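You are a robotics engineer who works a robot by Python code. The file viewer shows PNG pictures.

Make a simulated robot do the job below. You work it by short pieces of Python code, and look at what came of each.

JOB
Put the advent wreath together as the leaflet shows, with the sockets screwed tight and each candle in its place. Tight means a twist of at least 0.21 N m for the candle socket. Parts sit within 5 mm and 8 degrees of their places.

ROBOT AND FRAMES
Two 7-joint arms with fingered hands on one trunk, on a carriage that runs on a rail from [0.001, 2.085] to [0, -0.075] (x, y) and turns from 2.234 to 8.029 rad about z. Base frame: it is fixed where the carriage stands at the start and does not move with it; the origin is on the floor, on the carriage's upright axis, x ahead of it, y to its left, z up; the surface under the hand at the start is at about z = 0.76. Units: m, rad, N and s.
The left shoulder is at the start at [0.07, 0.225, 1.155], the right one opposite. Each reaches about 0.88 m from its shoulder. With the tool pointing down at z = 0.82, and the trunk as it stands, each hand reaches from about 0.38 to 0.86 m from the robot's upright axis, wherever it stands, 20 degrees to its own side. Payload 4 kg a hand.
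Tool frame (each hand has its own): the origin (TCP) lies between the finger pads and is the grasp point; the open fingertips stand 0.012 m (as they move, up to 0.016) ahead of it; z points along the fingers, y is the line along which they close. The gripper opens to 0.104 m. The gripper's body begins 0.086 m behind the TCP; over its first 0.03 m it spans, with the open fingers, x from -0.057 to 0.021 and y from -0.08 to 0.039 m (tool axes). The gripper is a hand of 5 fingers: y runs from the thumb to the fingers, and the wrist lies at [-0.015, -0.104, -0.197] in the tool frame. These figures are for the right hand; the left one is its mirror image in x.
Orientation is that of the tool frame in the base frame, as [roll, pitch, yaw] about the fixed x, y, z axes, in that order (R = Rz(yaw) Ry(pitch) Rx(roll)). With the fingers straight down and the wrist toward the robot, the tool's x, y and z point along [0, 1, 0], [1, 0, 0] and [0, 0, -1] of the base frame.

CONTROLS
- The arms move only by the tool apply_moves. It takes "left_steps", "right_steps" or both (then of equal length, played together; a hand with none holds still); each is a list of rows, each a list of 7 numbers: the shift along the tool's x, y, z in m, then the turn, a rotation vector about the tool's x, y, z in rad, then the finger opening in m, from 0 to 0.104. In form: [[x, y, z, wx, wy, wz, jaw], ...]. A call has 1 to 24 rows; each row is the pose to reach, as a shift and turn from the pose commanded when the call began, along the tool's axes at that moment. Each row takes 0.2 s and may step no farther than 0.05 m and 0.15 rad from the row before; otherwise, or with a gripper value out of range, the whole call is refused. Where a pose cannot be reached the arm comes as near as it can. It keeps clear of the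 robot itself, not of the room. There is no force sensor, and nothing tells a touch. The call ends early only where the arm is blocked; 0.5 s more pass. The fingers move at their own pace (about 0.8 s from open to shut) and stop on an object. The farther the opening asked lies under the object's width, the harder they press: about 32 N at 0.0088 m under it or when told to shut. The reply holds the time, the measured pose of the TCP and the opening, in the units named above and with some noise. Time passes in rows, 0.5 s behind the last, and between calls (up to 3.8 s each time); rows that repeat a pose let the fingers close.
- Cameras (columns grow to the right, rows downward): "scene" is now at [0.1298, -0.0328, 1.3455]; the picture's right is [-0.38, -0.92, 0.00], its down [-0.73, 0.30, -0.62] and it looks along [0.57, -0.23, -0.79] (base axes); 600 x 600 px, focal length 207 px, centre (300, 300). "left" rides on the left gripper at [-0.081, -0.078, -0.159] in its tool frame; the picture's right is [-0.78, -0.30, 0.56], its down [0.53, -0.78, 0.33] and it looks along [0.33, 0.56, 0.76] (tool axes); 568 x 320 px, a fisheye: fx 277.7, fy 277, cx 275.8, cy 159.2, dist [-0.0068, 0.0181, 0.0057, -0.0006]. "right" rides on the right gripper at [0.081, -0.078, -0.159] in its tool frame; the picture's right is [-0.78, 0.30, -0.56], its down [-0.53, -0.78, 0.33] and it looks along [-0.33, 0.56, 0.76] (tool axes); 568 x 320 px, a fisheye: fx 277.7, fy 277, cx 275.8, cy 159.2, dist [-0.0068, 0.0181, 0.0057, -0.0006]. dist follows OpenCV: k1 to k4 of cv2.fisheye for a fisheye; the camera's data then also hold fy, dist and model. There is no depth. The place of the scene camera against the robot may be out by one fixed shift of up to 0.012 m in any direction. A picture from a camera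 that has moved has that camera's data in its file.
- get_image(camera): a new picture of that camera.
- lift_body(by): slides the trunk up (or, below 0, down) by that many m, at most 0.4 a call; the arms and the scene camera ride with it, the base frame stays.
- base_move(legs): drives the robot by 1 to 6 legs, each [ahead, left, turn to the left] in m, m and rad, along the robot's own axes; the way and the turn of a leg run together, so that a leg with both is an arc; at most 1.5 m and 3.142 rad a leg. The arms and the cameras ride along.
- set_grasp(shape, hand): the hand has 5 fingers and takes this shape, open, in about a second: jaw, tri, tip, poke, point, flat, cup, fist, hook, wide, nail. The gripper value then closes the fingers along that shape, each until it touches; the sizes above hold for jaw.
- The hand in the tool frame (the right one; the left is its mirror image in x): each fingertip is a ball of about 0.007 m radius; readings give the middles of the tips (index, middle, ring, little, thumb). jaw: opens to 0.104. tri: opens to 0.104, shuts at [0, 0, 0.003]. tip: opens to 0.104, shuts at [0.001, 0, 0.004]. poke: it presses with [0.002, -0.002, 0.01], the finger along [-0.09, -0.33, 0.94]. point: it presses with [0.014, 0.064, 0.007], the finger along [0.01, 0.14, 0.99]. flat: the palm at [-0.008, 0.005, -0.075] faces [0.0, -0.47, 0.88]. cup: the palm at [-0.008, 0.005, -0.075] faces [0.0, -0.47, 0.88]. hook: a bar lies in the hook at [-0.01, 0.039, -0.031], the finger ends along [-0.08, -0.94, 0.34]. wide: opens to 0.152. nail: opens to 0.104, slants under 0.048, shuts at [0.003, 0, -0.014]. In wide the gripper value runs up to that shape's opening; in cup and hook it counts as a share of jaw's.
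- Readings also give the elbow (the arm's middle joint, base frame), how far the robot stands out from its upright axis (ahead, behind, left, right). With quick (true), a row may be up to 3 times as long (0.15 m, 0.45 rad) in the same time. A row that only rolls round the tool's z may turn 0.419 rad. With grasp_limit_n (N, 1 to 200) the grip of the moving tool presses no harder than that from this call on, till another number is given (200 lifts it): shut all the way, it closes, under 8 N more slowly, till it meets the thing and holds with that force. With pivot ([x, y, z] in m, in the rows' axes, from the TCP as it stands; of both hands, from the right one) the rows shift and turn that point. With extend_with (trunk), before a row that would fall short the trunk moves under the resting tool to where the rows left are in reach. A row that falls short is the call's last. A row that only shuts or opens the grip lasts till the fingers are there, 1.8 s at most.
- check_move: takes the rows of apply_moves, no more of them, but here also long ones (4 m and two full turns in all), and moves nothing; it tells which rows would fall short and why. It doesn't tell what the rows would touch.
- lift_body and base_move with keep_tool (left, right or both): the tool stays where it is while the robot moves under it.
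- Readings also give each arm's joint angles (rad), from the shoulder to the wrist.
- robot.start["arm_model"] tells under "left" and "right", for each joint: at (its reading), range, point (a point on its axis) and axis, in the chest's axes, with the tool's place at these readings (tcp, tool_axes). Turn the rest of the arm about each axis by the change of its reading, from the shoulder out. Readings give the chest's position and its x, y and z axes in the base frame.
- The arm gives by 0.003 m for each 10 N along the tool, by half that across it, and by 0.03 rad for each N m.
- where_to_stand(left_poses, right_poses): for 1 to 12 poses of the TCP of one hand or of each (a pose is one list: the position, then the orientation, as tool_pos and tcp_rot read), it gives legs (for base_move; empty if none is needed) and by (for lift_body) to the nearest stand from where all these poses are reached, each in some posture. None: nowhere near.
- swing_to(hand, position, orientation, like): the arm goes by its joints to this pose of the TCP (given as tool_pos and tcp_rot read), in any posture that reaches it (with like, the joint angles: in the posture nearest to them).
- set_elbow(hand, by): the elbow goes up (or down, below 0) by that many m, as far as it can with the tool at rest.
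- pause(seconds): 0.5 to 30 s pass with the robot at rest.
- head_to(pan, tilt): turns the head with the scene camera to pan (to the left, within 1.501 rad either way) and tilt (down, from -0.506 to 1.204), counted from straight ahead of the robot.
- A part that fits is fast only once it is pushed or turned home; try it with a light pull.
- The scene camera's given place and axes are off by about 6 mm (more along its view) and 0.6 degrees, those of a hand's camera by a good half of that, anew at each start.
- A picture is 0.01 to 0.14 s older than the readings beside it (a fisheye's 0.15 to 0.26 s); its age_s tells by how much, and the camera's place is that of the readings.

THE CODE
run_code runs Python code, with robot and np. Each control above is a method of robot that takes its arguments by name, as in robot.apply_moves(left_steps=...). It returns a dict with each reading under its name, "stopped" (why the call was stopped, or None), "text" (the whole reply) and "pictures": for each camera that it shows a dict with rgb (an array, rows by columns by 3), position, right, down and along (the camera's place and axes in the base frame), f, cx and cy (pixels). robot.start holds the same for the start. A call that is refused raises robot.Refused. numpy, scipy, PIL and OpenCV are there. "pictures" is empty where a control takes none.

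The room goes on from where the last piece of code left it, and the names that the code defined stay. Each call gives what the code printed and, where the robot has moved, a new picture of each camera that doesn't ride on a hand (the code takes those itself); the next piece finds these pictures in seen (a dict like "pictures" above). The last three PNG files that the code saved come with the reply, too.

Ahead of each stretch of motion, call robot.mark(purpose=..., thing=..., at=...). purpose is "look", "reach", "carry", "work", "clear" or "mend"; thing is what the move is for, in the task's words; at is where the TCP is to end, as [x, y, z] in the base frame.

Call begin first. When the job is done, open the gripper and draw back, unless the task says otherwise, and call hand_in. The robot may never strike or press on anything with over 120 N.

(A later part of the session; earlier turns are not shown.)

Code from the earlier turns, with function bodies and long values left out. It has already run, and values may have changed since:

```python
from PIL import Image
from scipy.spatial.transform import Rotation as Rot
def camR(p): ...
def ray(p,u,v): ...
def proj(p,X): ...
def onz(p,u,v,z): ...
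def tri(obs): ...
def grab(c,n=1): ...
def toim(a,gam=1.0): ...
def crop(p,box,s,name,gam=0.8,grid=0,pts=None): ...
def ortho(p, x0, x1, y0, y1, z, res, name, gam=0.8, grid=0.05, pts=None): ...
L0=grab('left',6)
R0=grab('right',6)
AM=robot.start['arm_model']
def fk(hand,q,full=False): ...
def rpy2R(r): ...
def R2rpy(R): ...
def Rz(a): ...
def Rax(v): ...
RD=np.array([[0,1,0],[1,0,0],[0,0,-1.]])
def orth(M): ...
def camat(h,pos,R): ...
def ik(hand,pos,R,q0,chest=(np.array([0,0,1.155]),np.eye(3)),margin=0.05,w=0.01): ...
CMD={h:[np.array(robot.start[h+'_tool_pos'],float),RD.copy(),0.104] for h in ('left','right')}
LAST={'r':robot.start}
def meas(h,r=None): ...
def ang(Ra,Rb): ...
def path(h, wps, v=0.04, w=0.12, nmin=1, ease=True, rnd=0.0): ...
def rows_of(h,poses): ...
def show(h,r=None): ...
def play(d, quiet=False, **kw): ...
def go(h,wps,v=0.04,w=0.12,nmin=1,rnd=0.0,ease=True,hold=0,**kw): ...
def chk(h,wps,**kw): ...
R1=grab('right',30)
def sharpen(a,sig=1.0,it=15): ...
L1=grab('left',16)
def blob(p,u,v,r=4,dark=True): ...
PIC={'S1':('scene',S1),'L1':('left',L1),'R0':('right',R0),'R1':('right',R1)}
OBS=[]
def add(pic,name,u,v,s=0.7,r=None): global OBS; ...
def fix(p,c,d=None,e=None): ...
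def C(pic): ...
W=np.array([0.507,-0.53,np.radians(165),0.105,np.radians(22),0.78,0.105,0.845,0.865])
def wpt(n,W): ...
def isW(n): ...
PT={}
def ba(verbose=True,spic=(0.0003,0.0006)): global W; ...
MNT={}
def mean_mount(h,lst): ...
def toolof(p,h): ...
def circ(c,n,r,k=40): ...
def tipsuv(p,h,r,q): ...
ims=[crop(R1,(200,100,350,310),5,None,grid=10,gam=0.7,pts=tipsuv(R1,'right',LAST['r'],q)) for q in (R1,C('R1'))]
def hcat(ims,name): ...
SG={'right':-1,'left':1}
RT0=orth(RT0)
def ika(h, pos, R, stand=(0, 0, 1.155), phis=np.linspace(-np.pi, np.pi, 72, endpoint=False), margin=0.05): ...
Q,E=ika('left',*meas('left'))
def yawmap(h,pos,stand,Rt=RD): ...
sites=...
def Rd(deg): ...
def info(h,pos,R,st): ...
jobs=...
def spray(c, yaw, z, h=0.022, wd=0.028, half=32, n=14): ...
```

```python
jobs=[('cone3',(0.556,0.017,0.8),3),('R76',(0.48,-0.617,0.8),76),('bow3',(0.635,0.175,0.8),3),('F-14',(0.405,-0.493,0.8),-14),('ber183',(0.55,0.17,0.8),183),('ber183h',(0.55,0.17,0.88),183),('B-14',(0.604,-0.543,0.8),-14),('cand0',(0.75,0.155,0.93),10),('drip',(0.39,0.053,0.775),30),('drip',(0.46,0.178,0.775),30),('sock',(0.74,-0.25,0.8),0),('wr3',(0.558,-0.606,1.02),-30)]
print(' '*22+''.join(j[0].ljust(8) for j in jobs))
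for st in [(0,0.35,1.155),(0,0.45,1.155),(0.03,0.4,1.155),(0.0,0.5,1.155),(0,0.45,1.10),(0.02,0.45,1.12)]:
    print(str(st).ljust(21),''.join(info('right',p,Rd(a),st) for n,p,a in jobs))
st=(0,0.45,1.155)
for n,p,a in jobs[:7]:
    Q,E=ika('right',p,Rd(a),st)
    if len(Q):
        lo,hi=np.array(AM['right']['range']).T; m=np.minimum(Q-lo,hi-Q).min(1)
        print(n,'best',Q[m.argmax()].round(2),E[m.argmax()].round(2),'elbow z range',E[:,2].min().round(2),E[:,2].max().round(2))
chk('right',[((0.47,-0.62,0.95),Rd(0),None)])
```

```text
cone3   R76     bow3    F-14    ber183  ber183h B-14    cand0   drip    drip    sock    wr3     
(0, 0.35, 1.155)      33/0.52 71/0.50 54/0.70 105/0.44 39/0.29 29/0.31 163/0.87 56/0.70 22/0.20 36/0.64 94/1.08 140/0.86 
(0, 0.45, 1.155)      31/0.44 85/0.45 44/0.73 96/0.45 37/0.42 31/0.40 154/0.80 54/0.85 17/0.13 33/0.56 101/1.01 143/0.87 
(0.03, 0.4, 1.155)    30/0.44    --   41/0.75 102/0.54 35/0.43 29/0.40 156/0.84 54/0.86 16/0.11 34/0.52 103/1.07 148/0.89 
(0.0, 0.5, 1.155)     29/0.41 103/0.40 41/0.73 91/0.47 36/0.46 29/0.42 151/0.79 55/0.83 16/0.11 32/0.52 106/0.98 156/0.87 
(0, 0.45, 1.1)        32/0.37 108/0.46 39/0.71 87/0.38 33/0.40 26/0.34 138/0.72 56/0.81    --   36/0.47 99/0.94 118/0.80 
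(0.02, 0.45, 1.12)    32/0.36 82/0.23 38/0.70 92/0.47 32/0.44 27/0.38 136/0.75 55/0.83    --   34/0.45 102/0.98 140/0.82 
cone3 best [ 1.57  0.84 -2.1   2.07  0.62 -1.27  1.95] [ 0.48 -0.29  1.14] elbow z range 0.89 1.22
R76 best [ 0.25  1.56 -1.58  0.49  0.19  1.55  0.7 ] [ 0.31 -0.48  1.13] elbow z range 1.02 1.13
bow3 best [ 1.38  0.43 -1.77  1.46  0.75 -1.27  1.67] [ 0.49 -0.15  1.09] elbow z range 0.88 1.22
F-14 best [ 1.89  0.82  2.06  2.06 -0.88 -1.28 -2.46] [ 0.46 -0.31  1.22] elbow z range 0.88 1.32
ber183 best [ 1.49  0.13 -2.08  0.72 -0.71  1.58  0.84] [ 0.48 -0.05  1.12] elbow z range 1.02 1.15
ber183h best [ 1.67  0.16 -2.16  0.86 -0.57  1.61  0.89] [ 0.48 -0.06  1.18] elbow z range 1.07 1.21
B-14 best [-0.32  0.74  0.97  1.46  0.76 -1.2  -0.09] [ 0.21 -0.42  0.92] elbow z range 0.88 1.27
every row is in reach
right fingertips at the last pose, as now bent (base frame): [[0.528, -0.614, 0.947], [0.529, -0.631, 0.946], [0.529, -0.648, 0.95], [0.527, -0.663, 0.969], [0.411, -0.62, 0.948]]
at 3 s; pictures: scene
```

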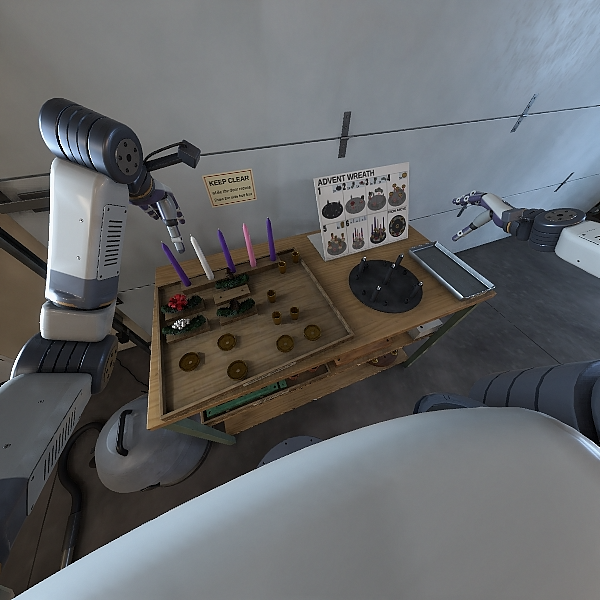

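```python
CAM={h:MNT[h] for h in MNT}
HEAD=0.38
pL=np.array([0.50,0.44,0.96]); RL=Rax([-0.8,0,0])@Rd(-5)
c=camat('left',pL,RL); print(c['position'],proj(c,[(0.556,0.017,0.86),(0.635,0.175,0.86),(0.55,0.17,0.8),(0.7,0,0.8),(0.5,-0.5,0.8)]))
print(info('left',pL,RL,(0,HEAD,1.155)))
pL0=Rz(-HEAD)@pL; RL0=Rz(-HEAD)@RL
chk('left',[(pL0,RL0,None)])
robot.mark(purpose='reach',thing='cone spray',at=[0.556,0.017,0.80])
a=path('right',[((0.47,-0.62,0.95),Rd(0),0.07)],v=0.03,w=0.10); b=path('left',[(pL0,RL0,None)],v=0.03,w=0.10)
play({'right':a,'left':b})
R2=grab('right',10); PIC['R2']=('right',R2)
wp=[wpt(n,W) for n in ['h%d'%i for i in range(8)]+['p0','p1','p2','p3','pc']]
crop(R2,(20,20,320,300),5,'a.png',grid=20,gam=0.55,pts=proj(C('R2'),wp))
```

```text
[0.4152 0.5012 1.1228] [[463.9327 150.6915]
 [385.5764 132.0413]
 [400.362  192.2834]
 [412.1426 122.268 ]
 [535.7278 150.2781]]
57/0.85 
every row is in reach
left fingertips at the last pose, as now bent (base frame): [[0.676, 0.194, 0.965], [0.683, 0.203, 0.952], [0.691, 0.216, 0.943], [0.698, 0.239, 0.945], [0.573, 0.248, 0.954]]
right t 5.8 pos [ 0.4695 -0.619   0.949 ] err mm [-0.5  1.  -1. ] rot err [ 0.001 -0.003 -0.004] gap 0.0717 q [1.337, 1.684, -1.391, 1.527, 1.719, -0.881, -0.197] stopped None
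left t 5.8 pos [0.6264 0.2246 0.9588] err mm [-1.1  1.4 -1.2] rot err [ 0.    -0.004 -0.004] gap 0.1036 q [0.775, 0.396, 0.026, 1.262, 1.281, -1.639, -0.044] stopped None
at 6 s; pictures: scene, a.png
```

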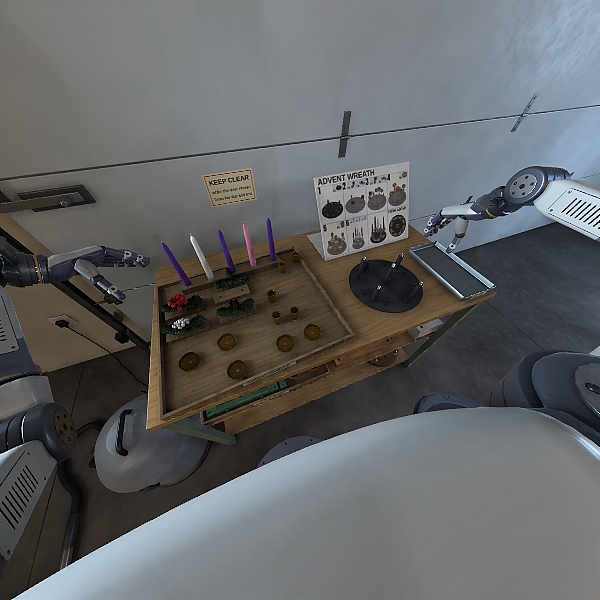

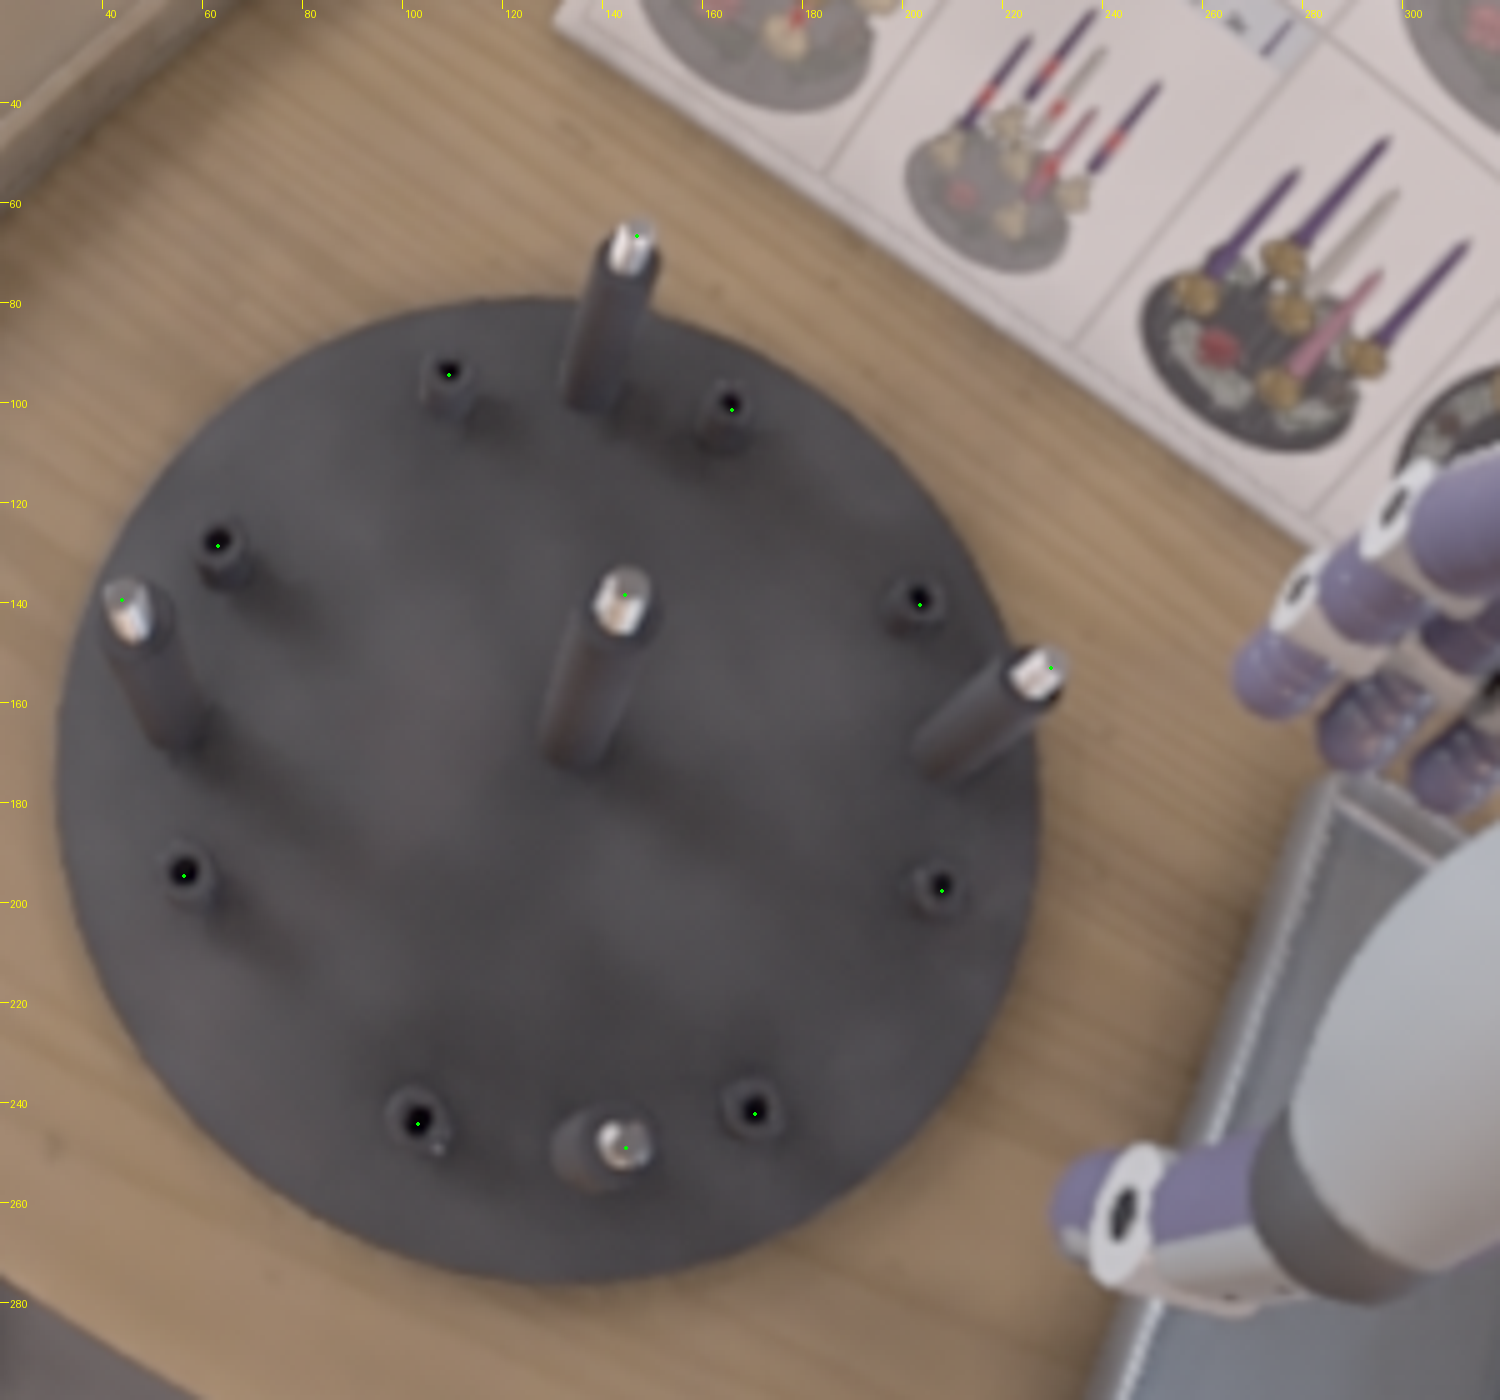

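```python
def autoholes(pic,idx=range(8),r=4.5,s=0.25):
    q=C(pic)
    for i in idx:
        u,v=proj(q,wpt('h%d'%i,W)); add(pic,'h%d'%i,u,v,s,r=r)
        print('h%d'%i,(np.array(OBS[-1][2:4])-[u,v]).round(1),end=' ')
    print()
autoholes('R2')
add('R2','p0',147,66,0.6);add('R2','p1',44,138.8,0.6);add('R2','p2',145,248.5,0.6);add('R2','p3',229.8,152.3,0.6);add('R2','pc',145,137,0.6)
add('R2','lf3',130,23.5,0.8)
L2=grab('left',10); PIC['L2']=('left',L2)
S2=grab('scene',10); PIC['S2']=('scene',S2)
crop(L2,(270,0,568,320),4,'a.png',grid=20,gam=0.6,pts=proj(C('L2'),list(PT.values())))
r=robot.base_move(legs=[[0,0,HEAD]]); LAST['r']=r; print(r['text'])
def resync(h):
    p=robot.get_image(camera=h)['pictures'][h]; t,R=toolof(p,h); CMD[h][0]=t; CMD[h][1]=R
old={h:(CMD[h][0].copy(),CMD[h][1].copy()) for h in CMD}
cR=np.array(r['chest axes']).T; print(cR,np.arctan2(cR[1,0],cR[0,0]))
R3=grab('right',10); PIC['R3']=('right',R3)
L3=grab('left',10); PIC['L3']=('left',L3)
crop(R3,(0,0,568,320),3,'b.png',grid=20,gam=0.6,pts=proj(C('R3'),wp+list(PT.values())))
crop(L3,(270,0,568,320),4,'c.png',grid=20,gam=0.6,pts=proj(C('L3'),wp+list(PT.values())))
```

```text
h0 [ 0.1 -1. ] h1 [ 0. -1.] h2 [ 0.1 -0.8] h3 [ 0.2 -0.6] h4 [ 0.  -0.7] h5 [-0.  -1.1] h6 [ 0.  -1.4] h7 [-0.3 -1.1] 
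time_s: 7.5
left_tool_pos: [0.5001, 0.4387, 0.9585]
left_tcp_rot: [3.05, 0.797, 1.442]
left_finger_gap: 0.1038
left_shape: jaw
left_fingertips: [[-0.0064, 0.0579, 0.0035], [0.0106, 0.0592, 0.0044], [0.0279, 0.0601, 0.0001], [0.0436, 0.0569, -0.0189], [-0.0002, -0.0596, 0.002]]
left_joint angles: [0.773, 0.396, 0.026, 1.265, 1.281, -1.639, -0.04]
left_elbow: [0.1544, 0.4409, 0.9437]
right_tool_pos: [0.6653, -0.4017, 0.9485]
right_tcp_rot: [3.139, 0.0, 1.945]
right_finger_gap: 0.0717
right_shape: jaw
right_fingertips: [[0.0063, 0.0418, 0.0031], [-0.011, 0.0422, 0.0038], [-0.0268, 0.0432, -0.0002], [-0.0431, 0.0438, -0.0139], [0.0009, -0.043, 0.0026]]
right_joint angles: [1.337, 1.684, -1.389, 1.527, 1.719, -0.881, -0.197]
right_elbow: [0.2534, -0.5063, 1.1633]
trunk travel left (down, up): [-0.649, 0.291]
robot x, y, heading: [0.0009, -0.0023, 0.378]
stands out: [0.968, 0.228, 2.188, 0.682]
chest position: [0.001, -0.0013, 1.1541]
chest axes: [[0.9295, 0.3689, 0.0001], [-0.3689, 0.9295, 0.0004], [0.0, -0.0004, 1.0]]
head pan, tilt: [-0.391, 0.906]
[[ 0.9295 -0.3689  0.    ]
 [ 0.3689  0.9295 -0.0004]
 [ 0.0001  0.0004  1.    ]] 0.3778138688100892
at 7 s; pictures: scene, a.png, b.png, c.png
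```

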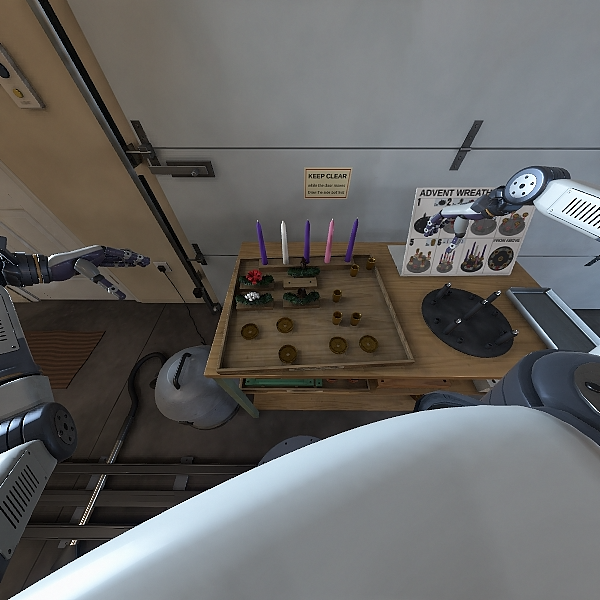

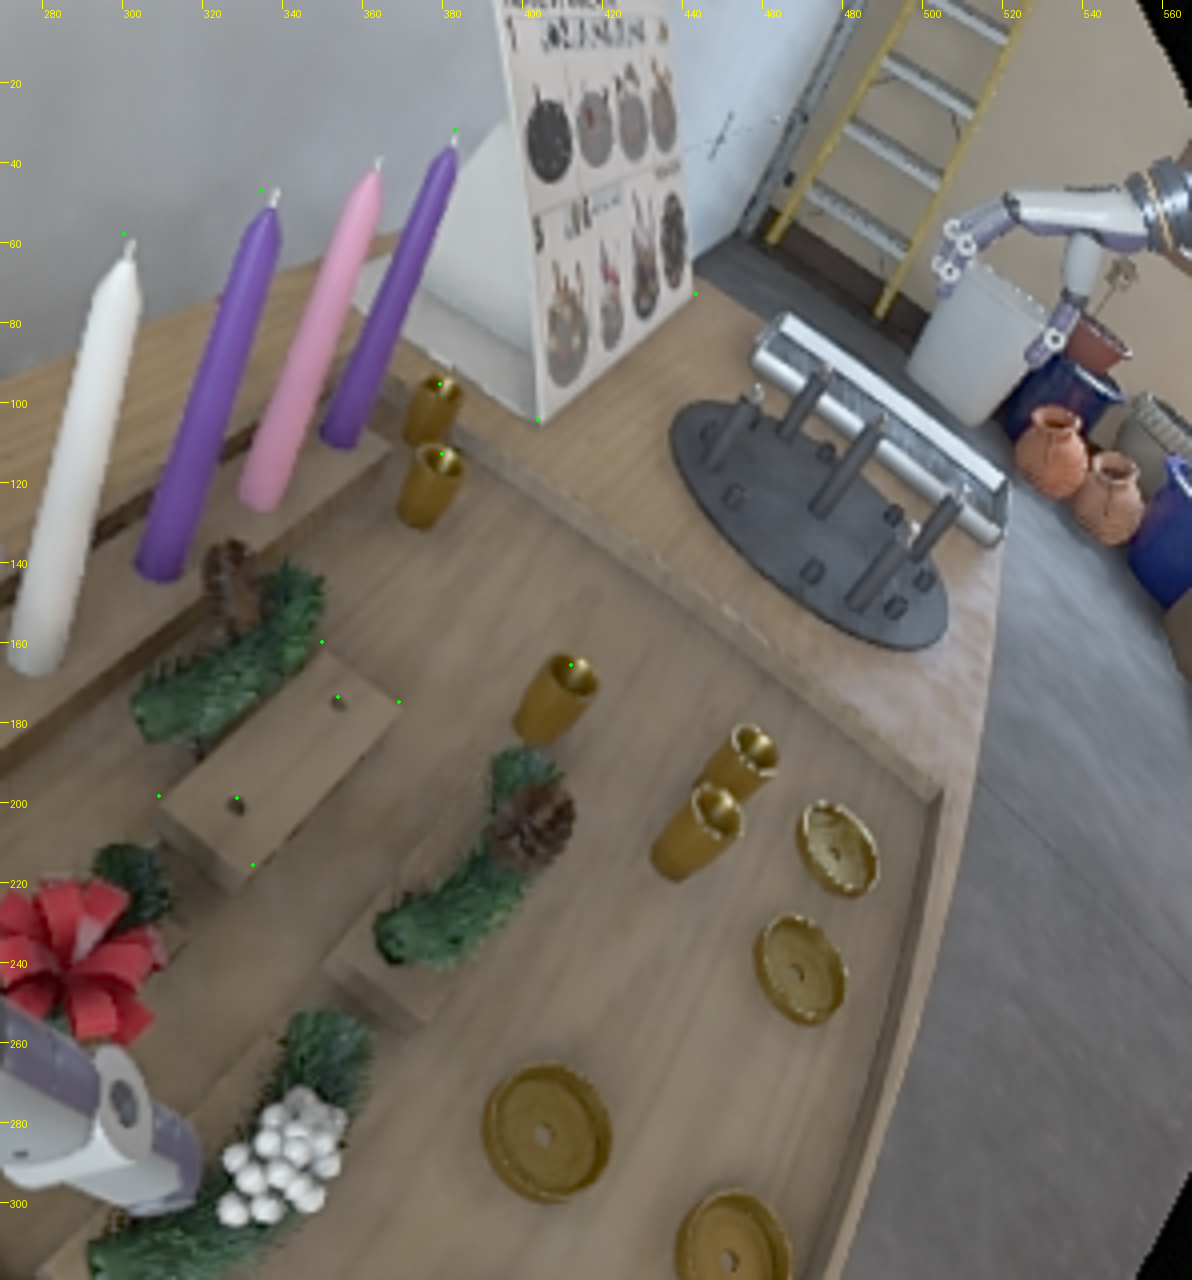

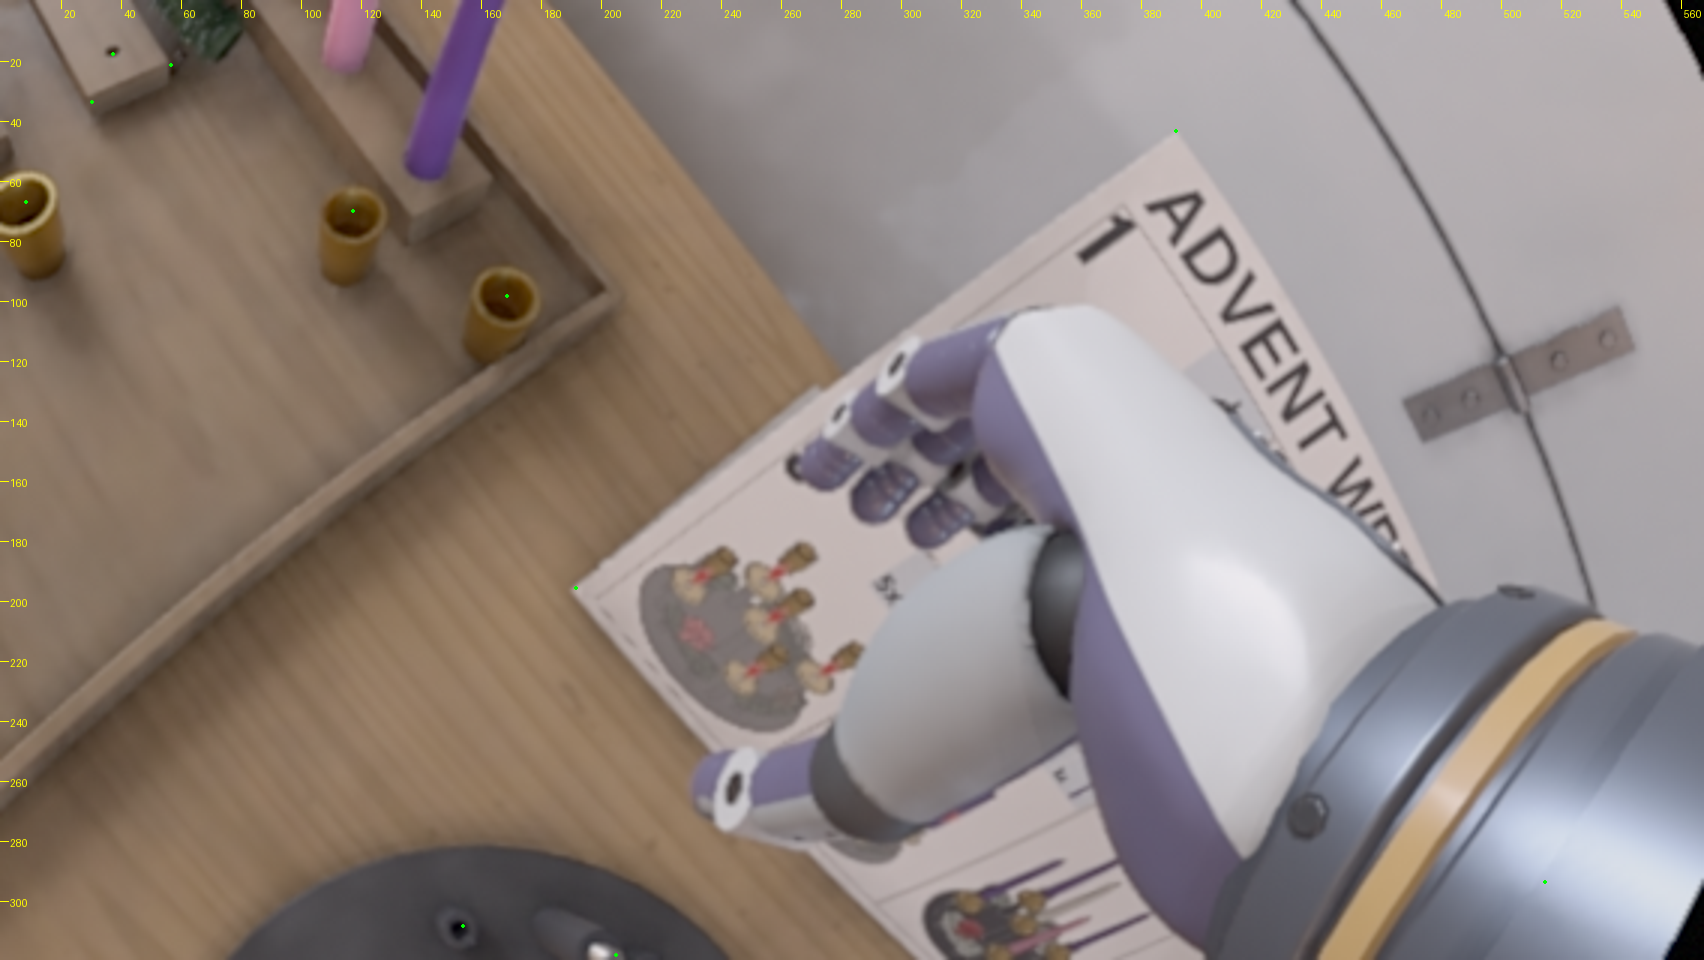

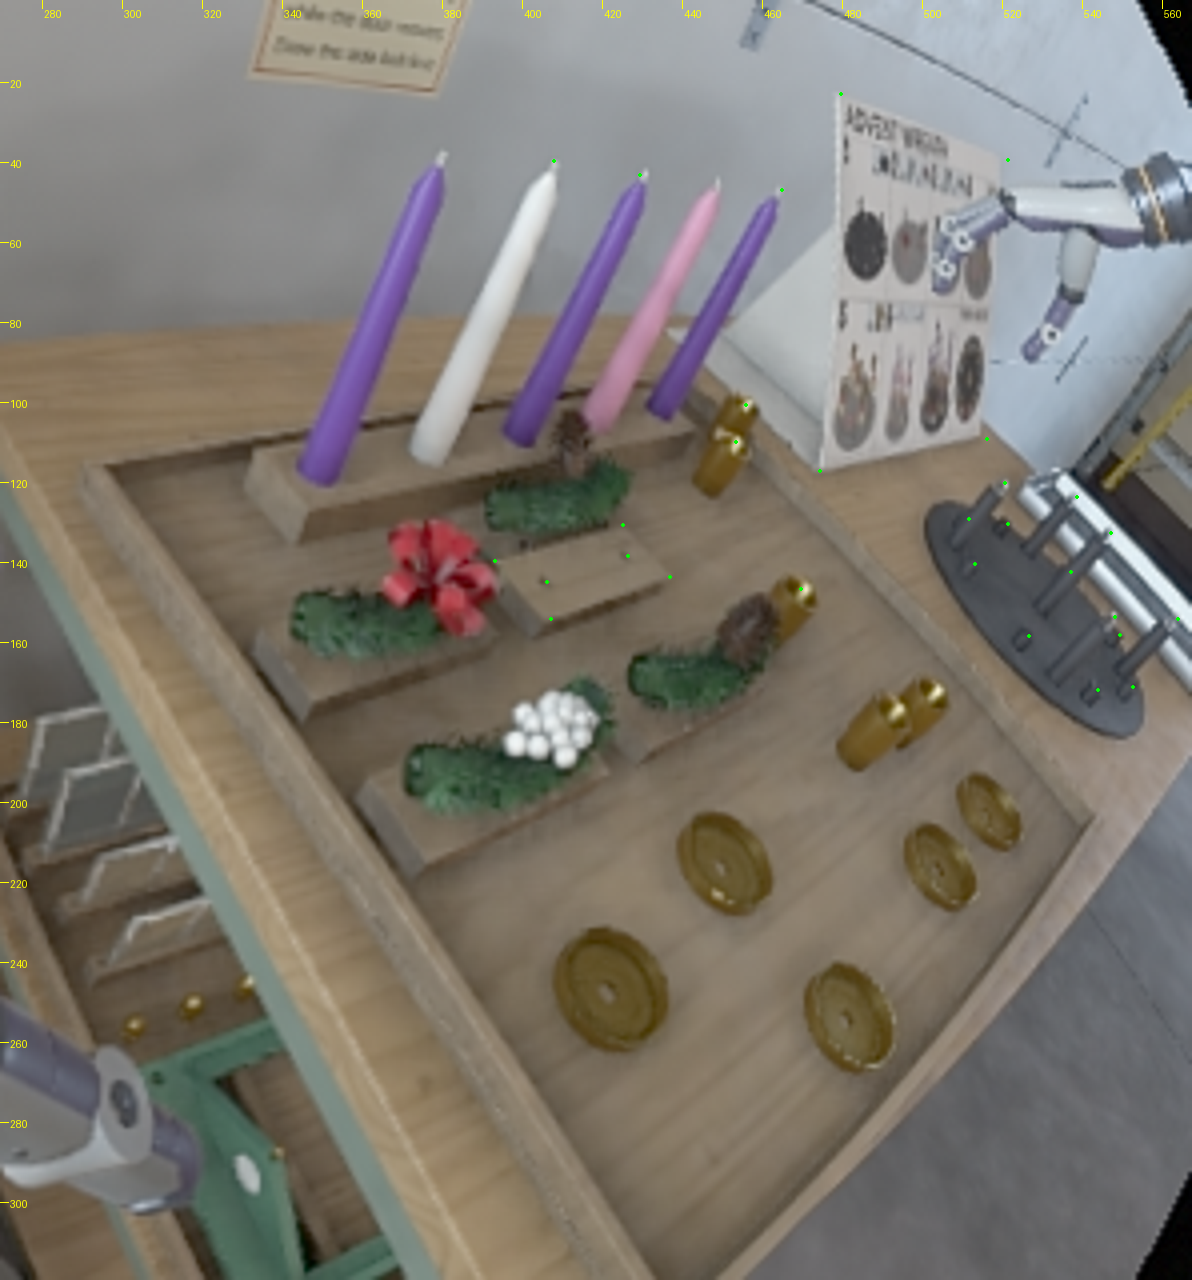

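```python
Rb=orth(camR(R3))@orth(camR(R2)).T; tb=R3['position']-Rb@R2['position']; print(Rot.from_matrix(Rb).as_rotvec(),tb)
Rb2=orth(camR(L3))@orth(camR(L2)).T; print(Rot.from_matrix(Rb2).as_rotvec(),L3['position']-Rb2@L2['position'])
S3=grab('scene',10); PIC['S3']=('scene',S3)
Rb3=orth(camR(S3))@orth(camR(S2)).T; print(Rot.from_matrix(Rb3).as_rotvec(),S3['position']-Rb3@S2['position'])
for h in CMD: CMD[h][0]=Rz(0.3778)@old[h][0]+[0,-0.0003,0]; CMD[h][1]=Rz(0.3778)@old[h][1]
r=robot.set_grasp(shape='tri',hand='right'); LAST['r']=r; CMD['right'][2]=0.104
print(r['right_fingertips'],r['right_finger_gap'])
go('right',[((0.555,-0.07,0.91),Rd(3),0.06)])
print(LAST['r']['right_fingertips'])
R4=grab('right',10); PIC['R4']=('right',R4)
crop(R4,(0,0,400,320),4,'a.png',grid=20,gam=0.55,pts=proj(C('R4'),list(PT.values())))
```

```text
[ 0.0008 -0.0012  0.3777] [0.0011 0.0018 0.0001]
[ 0.0002 -0.0005  0.3815] [ 0.0031 -0.0015  0.0005]
[ 0.0004 -0.      0.3778] [-0.     -0.0001 -0.    ]
[[0.0091, 0.058, 0.0023], [-0.0086, 0.059, 0.0041], [-0.0253, -0.006, -0.0516], [-0.0375, -0.0095, -0.0562], [0.0006, -0.0578, 0.0022]] 0.0949
right t 11.2 pos [ 0.5561 -0.0664  0.91  ] err mm [1.1 3.6 0. ] rot err [ 0.002 -0.004 -0.008] gap 0.0594 q [1.285, 1.134, -1.412, 2.248, 0.768, -1.485, 1.468] stopped None
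[[0.0073, 0.0383, 0.0044], [-0.0087, 0.0366, 0.0037], [-0.0249, -0.0067, -0.0548], [-0.0368, -0.0074, -0.0624], [0.0, -0.0382, 0.0028]]
at 11 s; pictures: scene, a.png
```

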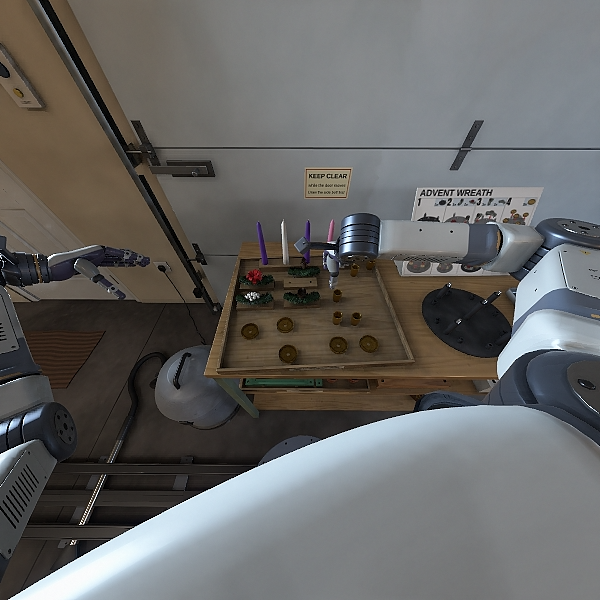

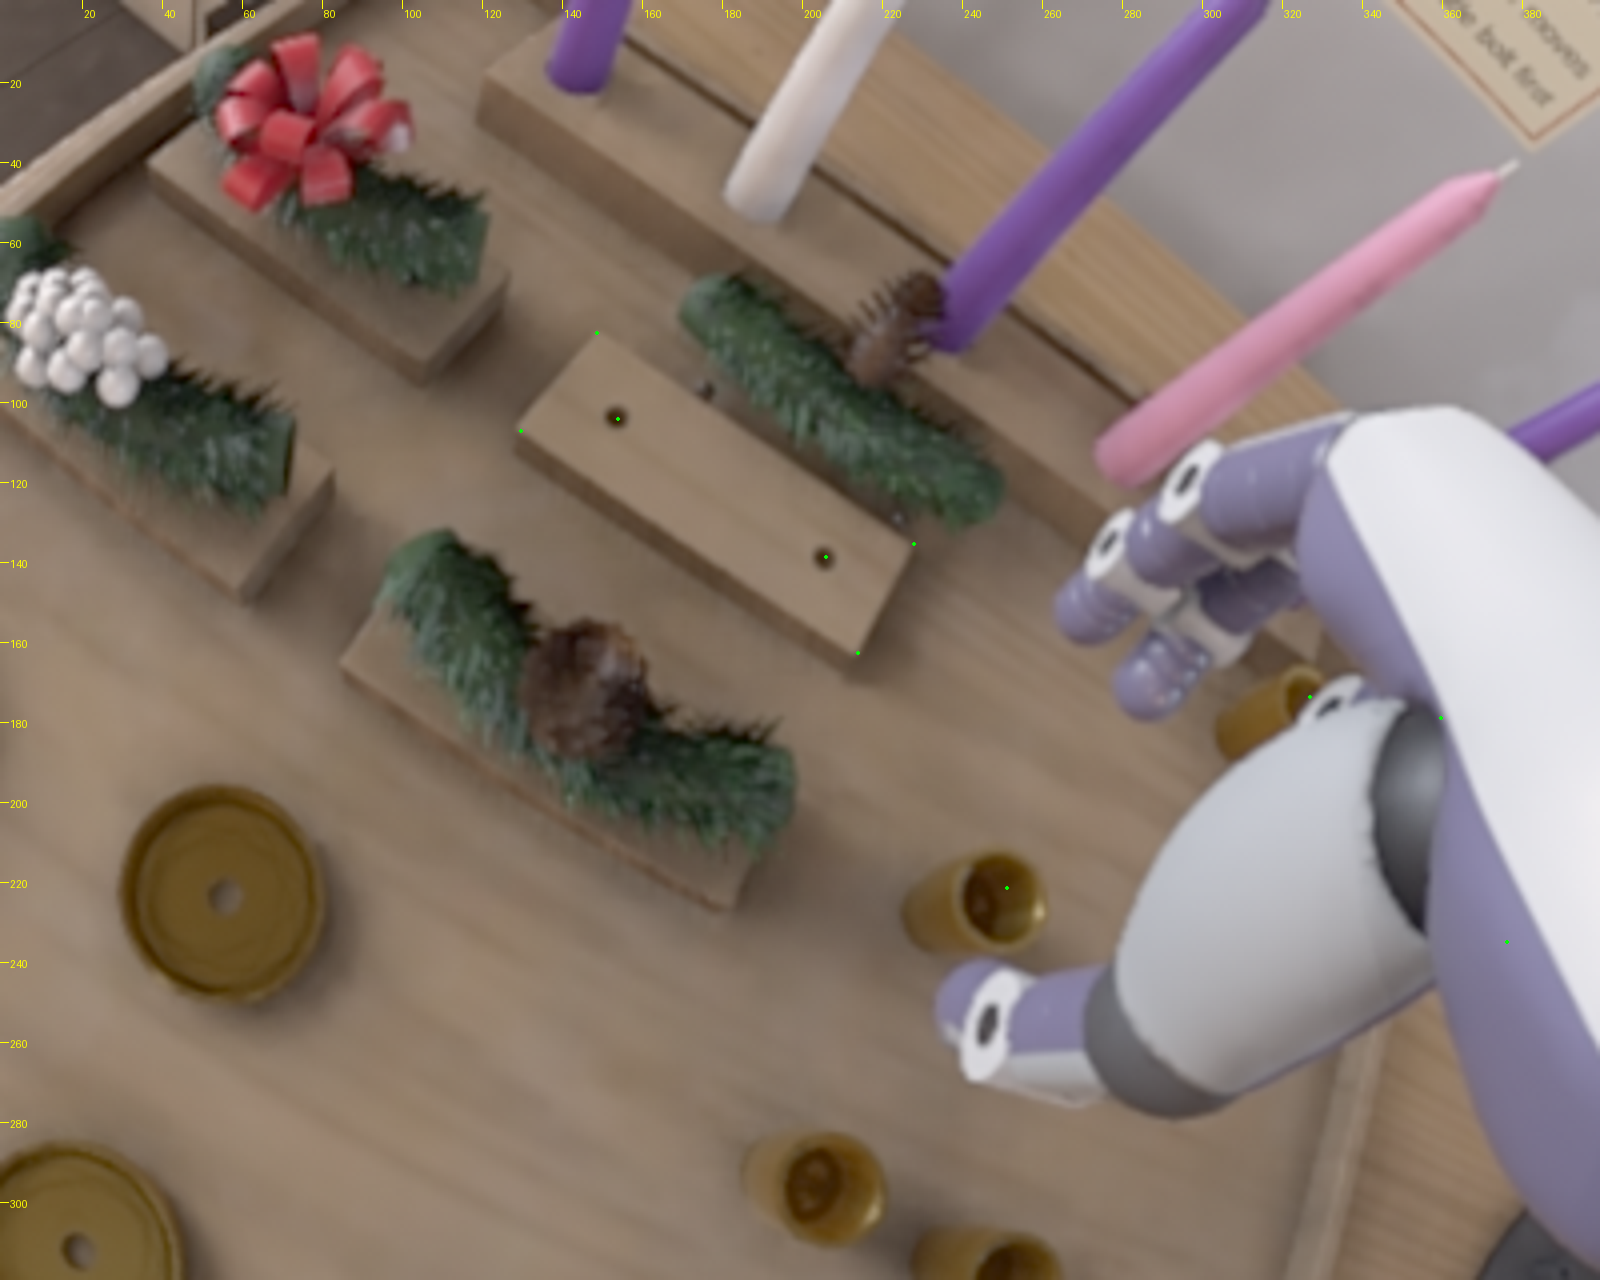

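```python
OBS=[o for o in OBS if o[1] not in ('s0','s1','s2')]
add('R4','bA0',153.2,103.8,0.25,r=4.5); add('R4','bA1',205.4,138.9,0.25,r=4.5)
add('R3','bA1',37,16.5,0.4,r=3.5); add('R3','h0',152,308.5,0.25,r=4.5); add('R3','lf3',189.5,196.3,0.8); add('R3','lf0',391.3,43,0.8)
add('L2','bA0',328.5,200.8,0.5,r=4); add('L2','bA1',354,175,0.5,r=3.5); add('L2','lf3',404.3,105.3,0.8); add('L2','lf2',442.6,72.5,0.8)
add('L3','lf3',474.3,117.3,0.8); add('L3','lf0',479.6,22.8,0.8); add('L3','lf2',514.2,108.5,0.8)
add('R4','kA0',148.5,83,0.7); add('R4','kA1',228,136.3,0.7); add('R4','kA2',213.8,162.8,0.7); add('R4','kA3',128.3,106,0.7)
for n,l2,l3 in [('w1',(302.3,60.3),(408,40.3)),('w2',(338.6,47.2),(430.7,42.6)),('w3',(364.3,39.6),(448.8,44.6)),('w4',(383.3,34),(464,47.3))]:
    add('L2',n,*l2,0.8); add('L3',n,*l3,0.8)
add('L3','w0',380.3,38.2,0.8); add('S1','w0',161,241,0.8); add('L1','w0',232,168,0.8)
add('R4','w3',378.3,40.2,0.8); add('L1','w3',393,41.5,0.8)
# dish holes (floor seen through the hole)
add('R4','d1',55.7,223.5,0.6); add('L2','d1',405.5,283,0.6); add('L3','d1',449.7,216.3,0.6); add('S1','d1',226.8,342.3,0.6)
add('R4','d2',19.3,311.8,0.6); add('L2','d2',452,314.5,0.6); add('L3','d2',481.5,254.3,0.6)
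add('L2','d3',468.8,242.3,0.6); add('L3','d3',503.8,217,0.6); add('L1','d3',537,308,0.6); add('S1','d3',285,343.6,0.6)
add('R4','kB3',84.3,164.8,0.7); add('R4','kB2',181,226,0.7)
for n,uv in {'pc':(490,104),'p0':(458.8,96.3),'p3':(476,91.2),'p1':(498,130.7),'p2':(510,122)}.items(): add('L2',n,*uv,1.2)
ba(2)
crop(L2,(430,80,530,170),12,'a.png',grid=10,gam=0.6,pts=proj(C('L2'),[wpt(n,W) for n in ['h%d'%i for i in range(8)]+['p0','p1','p2','p3','pc']]))
ortho(C('R4'),0.50,0.78,-0.1,0.26,PT['bA0'][2],0.0003,'b.png',gam=0.6,grid=0.02)
ortho(C('L2'),0.50,0.78,-0.1,0.26,PT['bA0'][2],0.0003,'c.png',gam=0.6,grid=0.02)
```

```text
cost 44.8 nobs 122
scene [ -0.2   4.    5.   -2.9  -8.1 -10.1] sd [3.2 3.  1.5 4.1 3.8 1.9]
left [ 1.6  2.9  1.4 -0.   0.1  7.6] sd [1.3 1.4 1.2 2.3 2.  2. ]
right [ 5.9  3.2 -1.8 -4.8  2.6 -2.8] sd [0.9 1.  0.9 1.6 1.7 1.2]
W [ 0.5034 -0.5186  2.8983  0.1021  0.3843  0.7829  0.1023  0.8414  0.8631] deg [166.0618  22.0212] sd [1.1 0.8 1.5 0.2 1.  0.9 0.4 1.  1.1]
bA0 [0.6453 0.0582 0.7845] [1.1 0.8 1.1]
bA1 [ 0.6489 -0.0183  0.7846] [1.  0.8 1. ]
d1 [0.4724 0.0684 0.7718] [1.1 0.9 1.2]
d2 [0.3769 0.0563 0.7734] [1.1 1.  1.4]
d3 [ 0.4038 -0.0935  0.7706] [1.2 1.2 1.4]
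kA0 [0.6659 0.0819 0.7836] [1.8 1.3 2.8]
kA1 [ 0.6728 -0.0401  0.7836] [1.6 1.  2.4]
kA2 [ 0.6295 -0.0423  0.7826] [1.4 1.  2.4]
kA3 [0.6223 0.0789 0.7852] [1.6 1.3 2.8]
lf0 [ 0.8476 -0.3676  1.0278] [2.3 1.1 1.2]
lf1 [ 0.8476 -0.7882  1.0273] [7.2 3.5 2. ]
lf2 [ 0.7011 -0.7892  0.7673] [3.  2.5 2.7]
lf3 [ 0.6991 -0.3683  0.7658] [1.5 1.1 1.6]
w0 [0.7369 0.1543 0.9772] [1.6 1.4 1.4]
w1 [0.7421 0.0744 0.9767] [1.4 1.3 1.2]
w2 [ 0.7461 -0.0067  0.9763] [1.5 1.3 1.3]
w3 [ 0.7498 -0.0863  0.9766] [1.7 1.2 1.2]
w4 [ 0.7534 -0.1658  0.9757] [1.5 1.2 1.3]
big []
at 11 s; pictures: a.png, b.png, c.png
```

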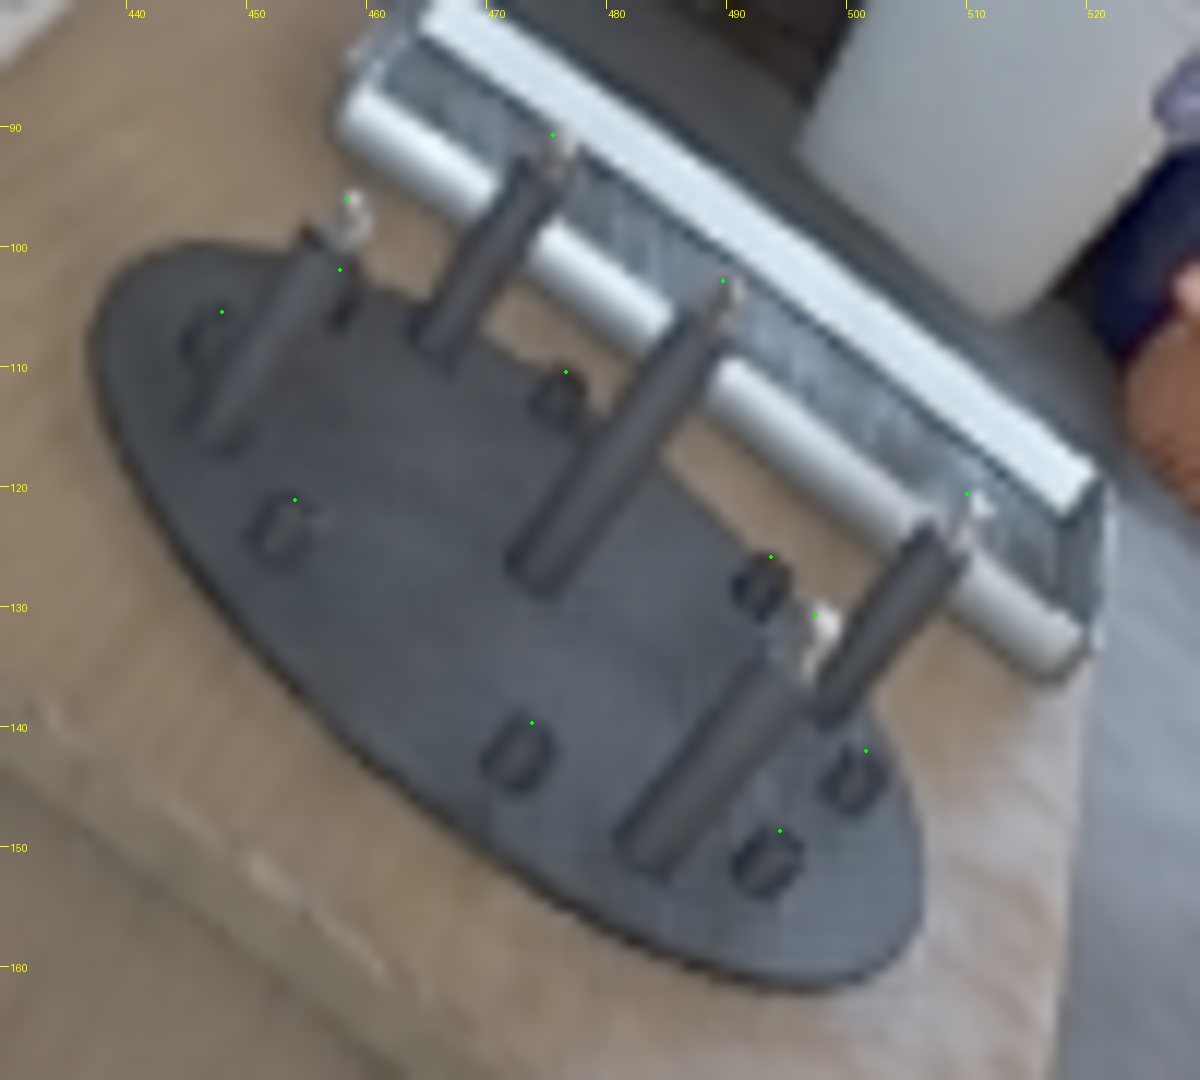

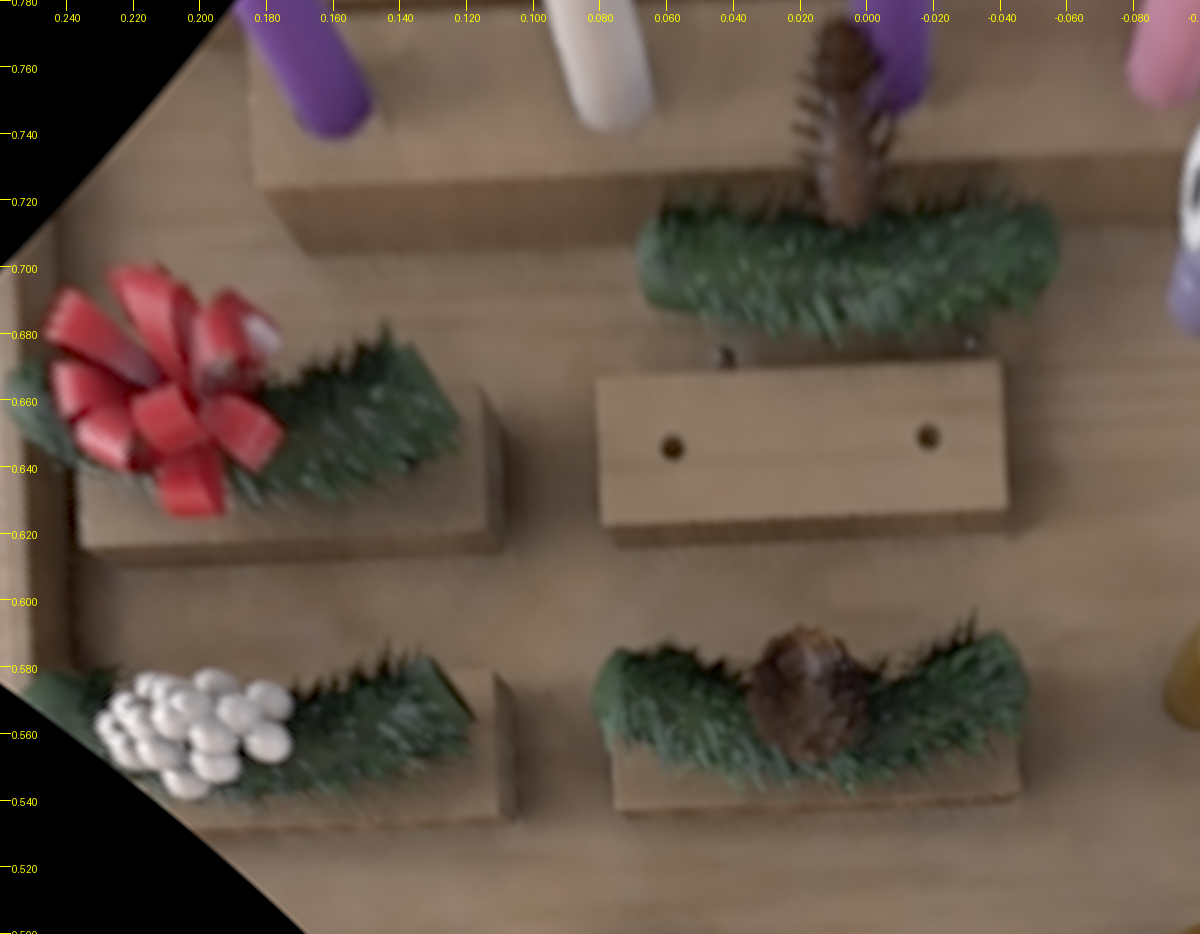

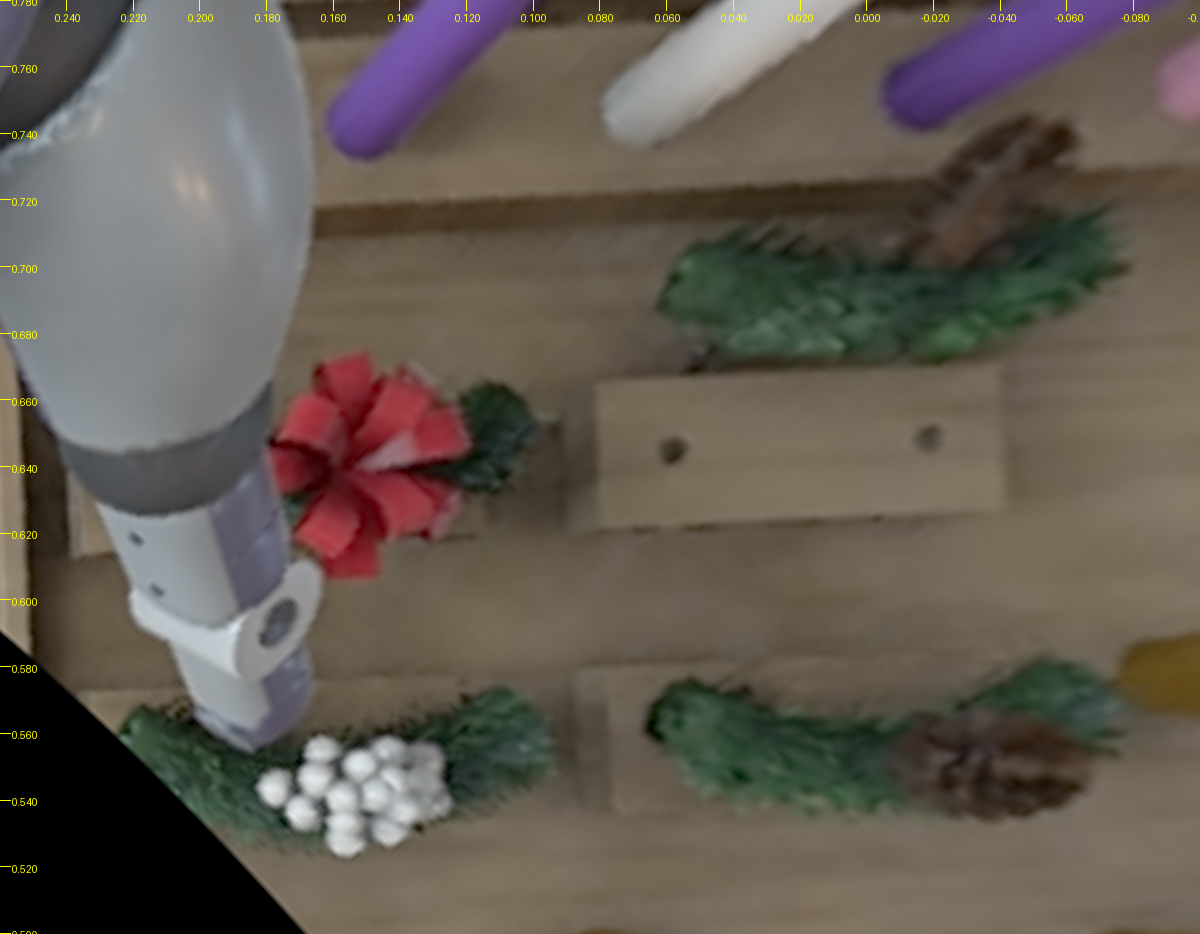

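```python
RH=0.1021; AH=np.radians(22); OFF=RH*np.cos(AH)
def spray_model(rt=0.012,half=33):
    # frame: origin midway between the pegs on the tube axis plane; x outward, z up
    pts=[]
    for a in np.radians([-half,-22,0,22,half]):
        c=np.array([RH*np.cos(a)-OFF,RH*np.sin(a),0]); pts+=list(circ(c,[-np.sin(a),np.cos(a),0],rt,20))
    return np.array(pts)
def cone_model(z0=0.012,z1=0.055,r=0.014):
    pts=[[RH-OFF,0,z] for z in np.arange(0,0.061,0.01)]
    return np.array(pts)
def place(pts,c,R): return np.asarray(c)+pts@R.T
def around(pic,X,half,s,pts,gam=0.6):
    q=C(pic) if isinstance(pic,str) else pic
    u,v=proj(q,X); u=int(u);v=int(v)
    return crop(q,(u-half,v-half,u+half,v+half),s,None,gam=gam,grid=10 if s>5 else 20,pts=proj(q,pts) if pts is not None and len(pts) else None)
cB=np.array([0.5607,0.016,0.800]); RB=Rz(np.radians(183))
M=place(np.r_[spray_model(),cone_model()],cB,RB)
hcat([around('R4',cB,70,6,M),around('L1',cB,52,8,M)],'a.png')
hcat([around('L2',cB+[0,0,0.015],42,10,M),around('L3',cB+[0,0,0.015],30,14,M)],'b.png')
```

```text
at 11 s; pictures: a.png, b.png
```

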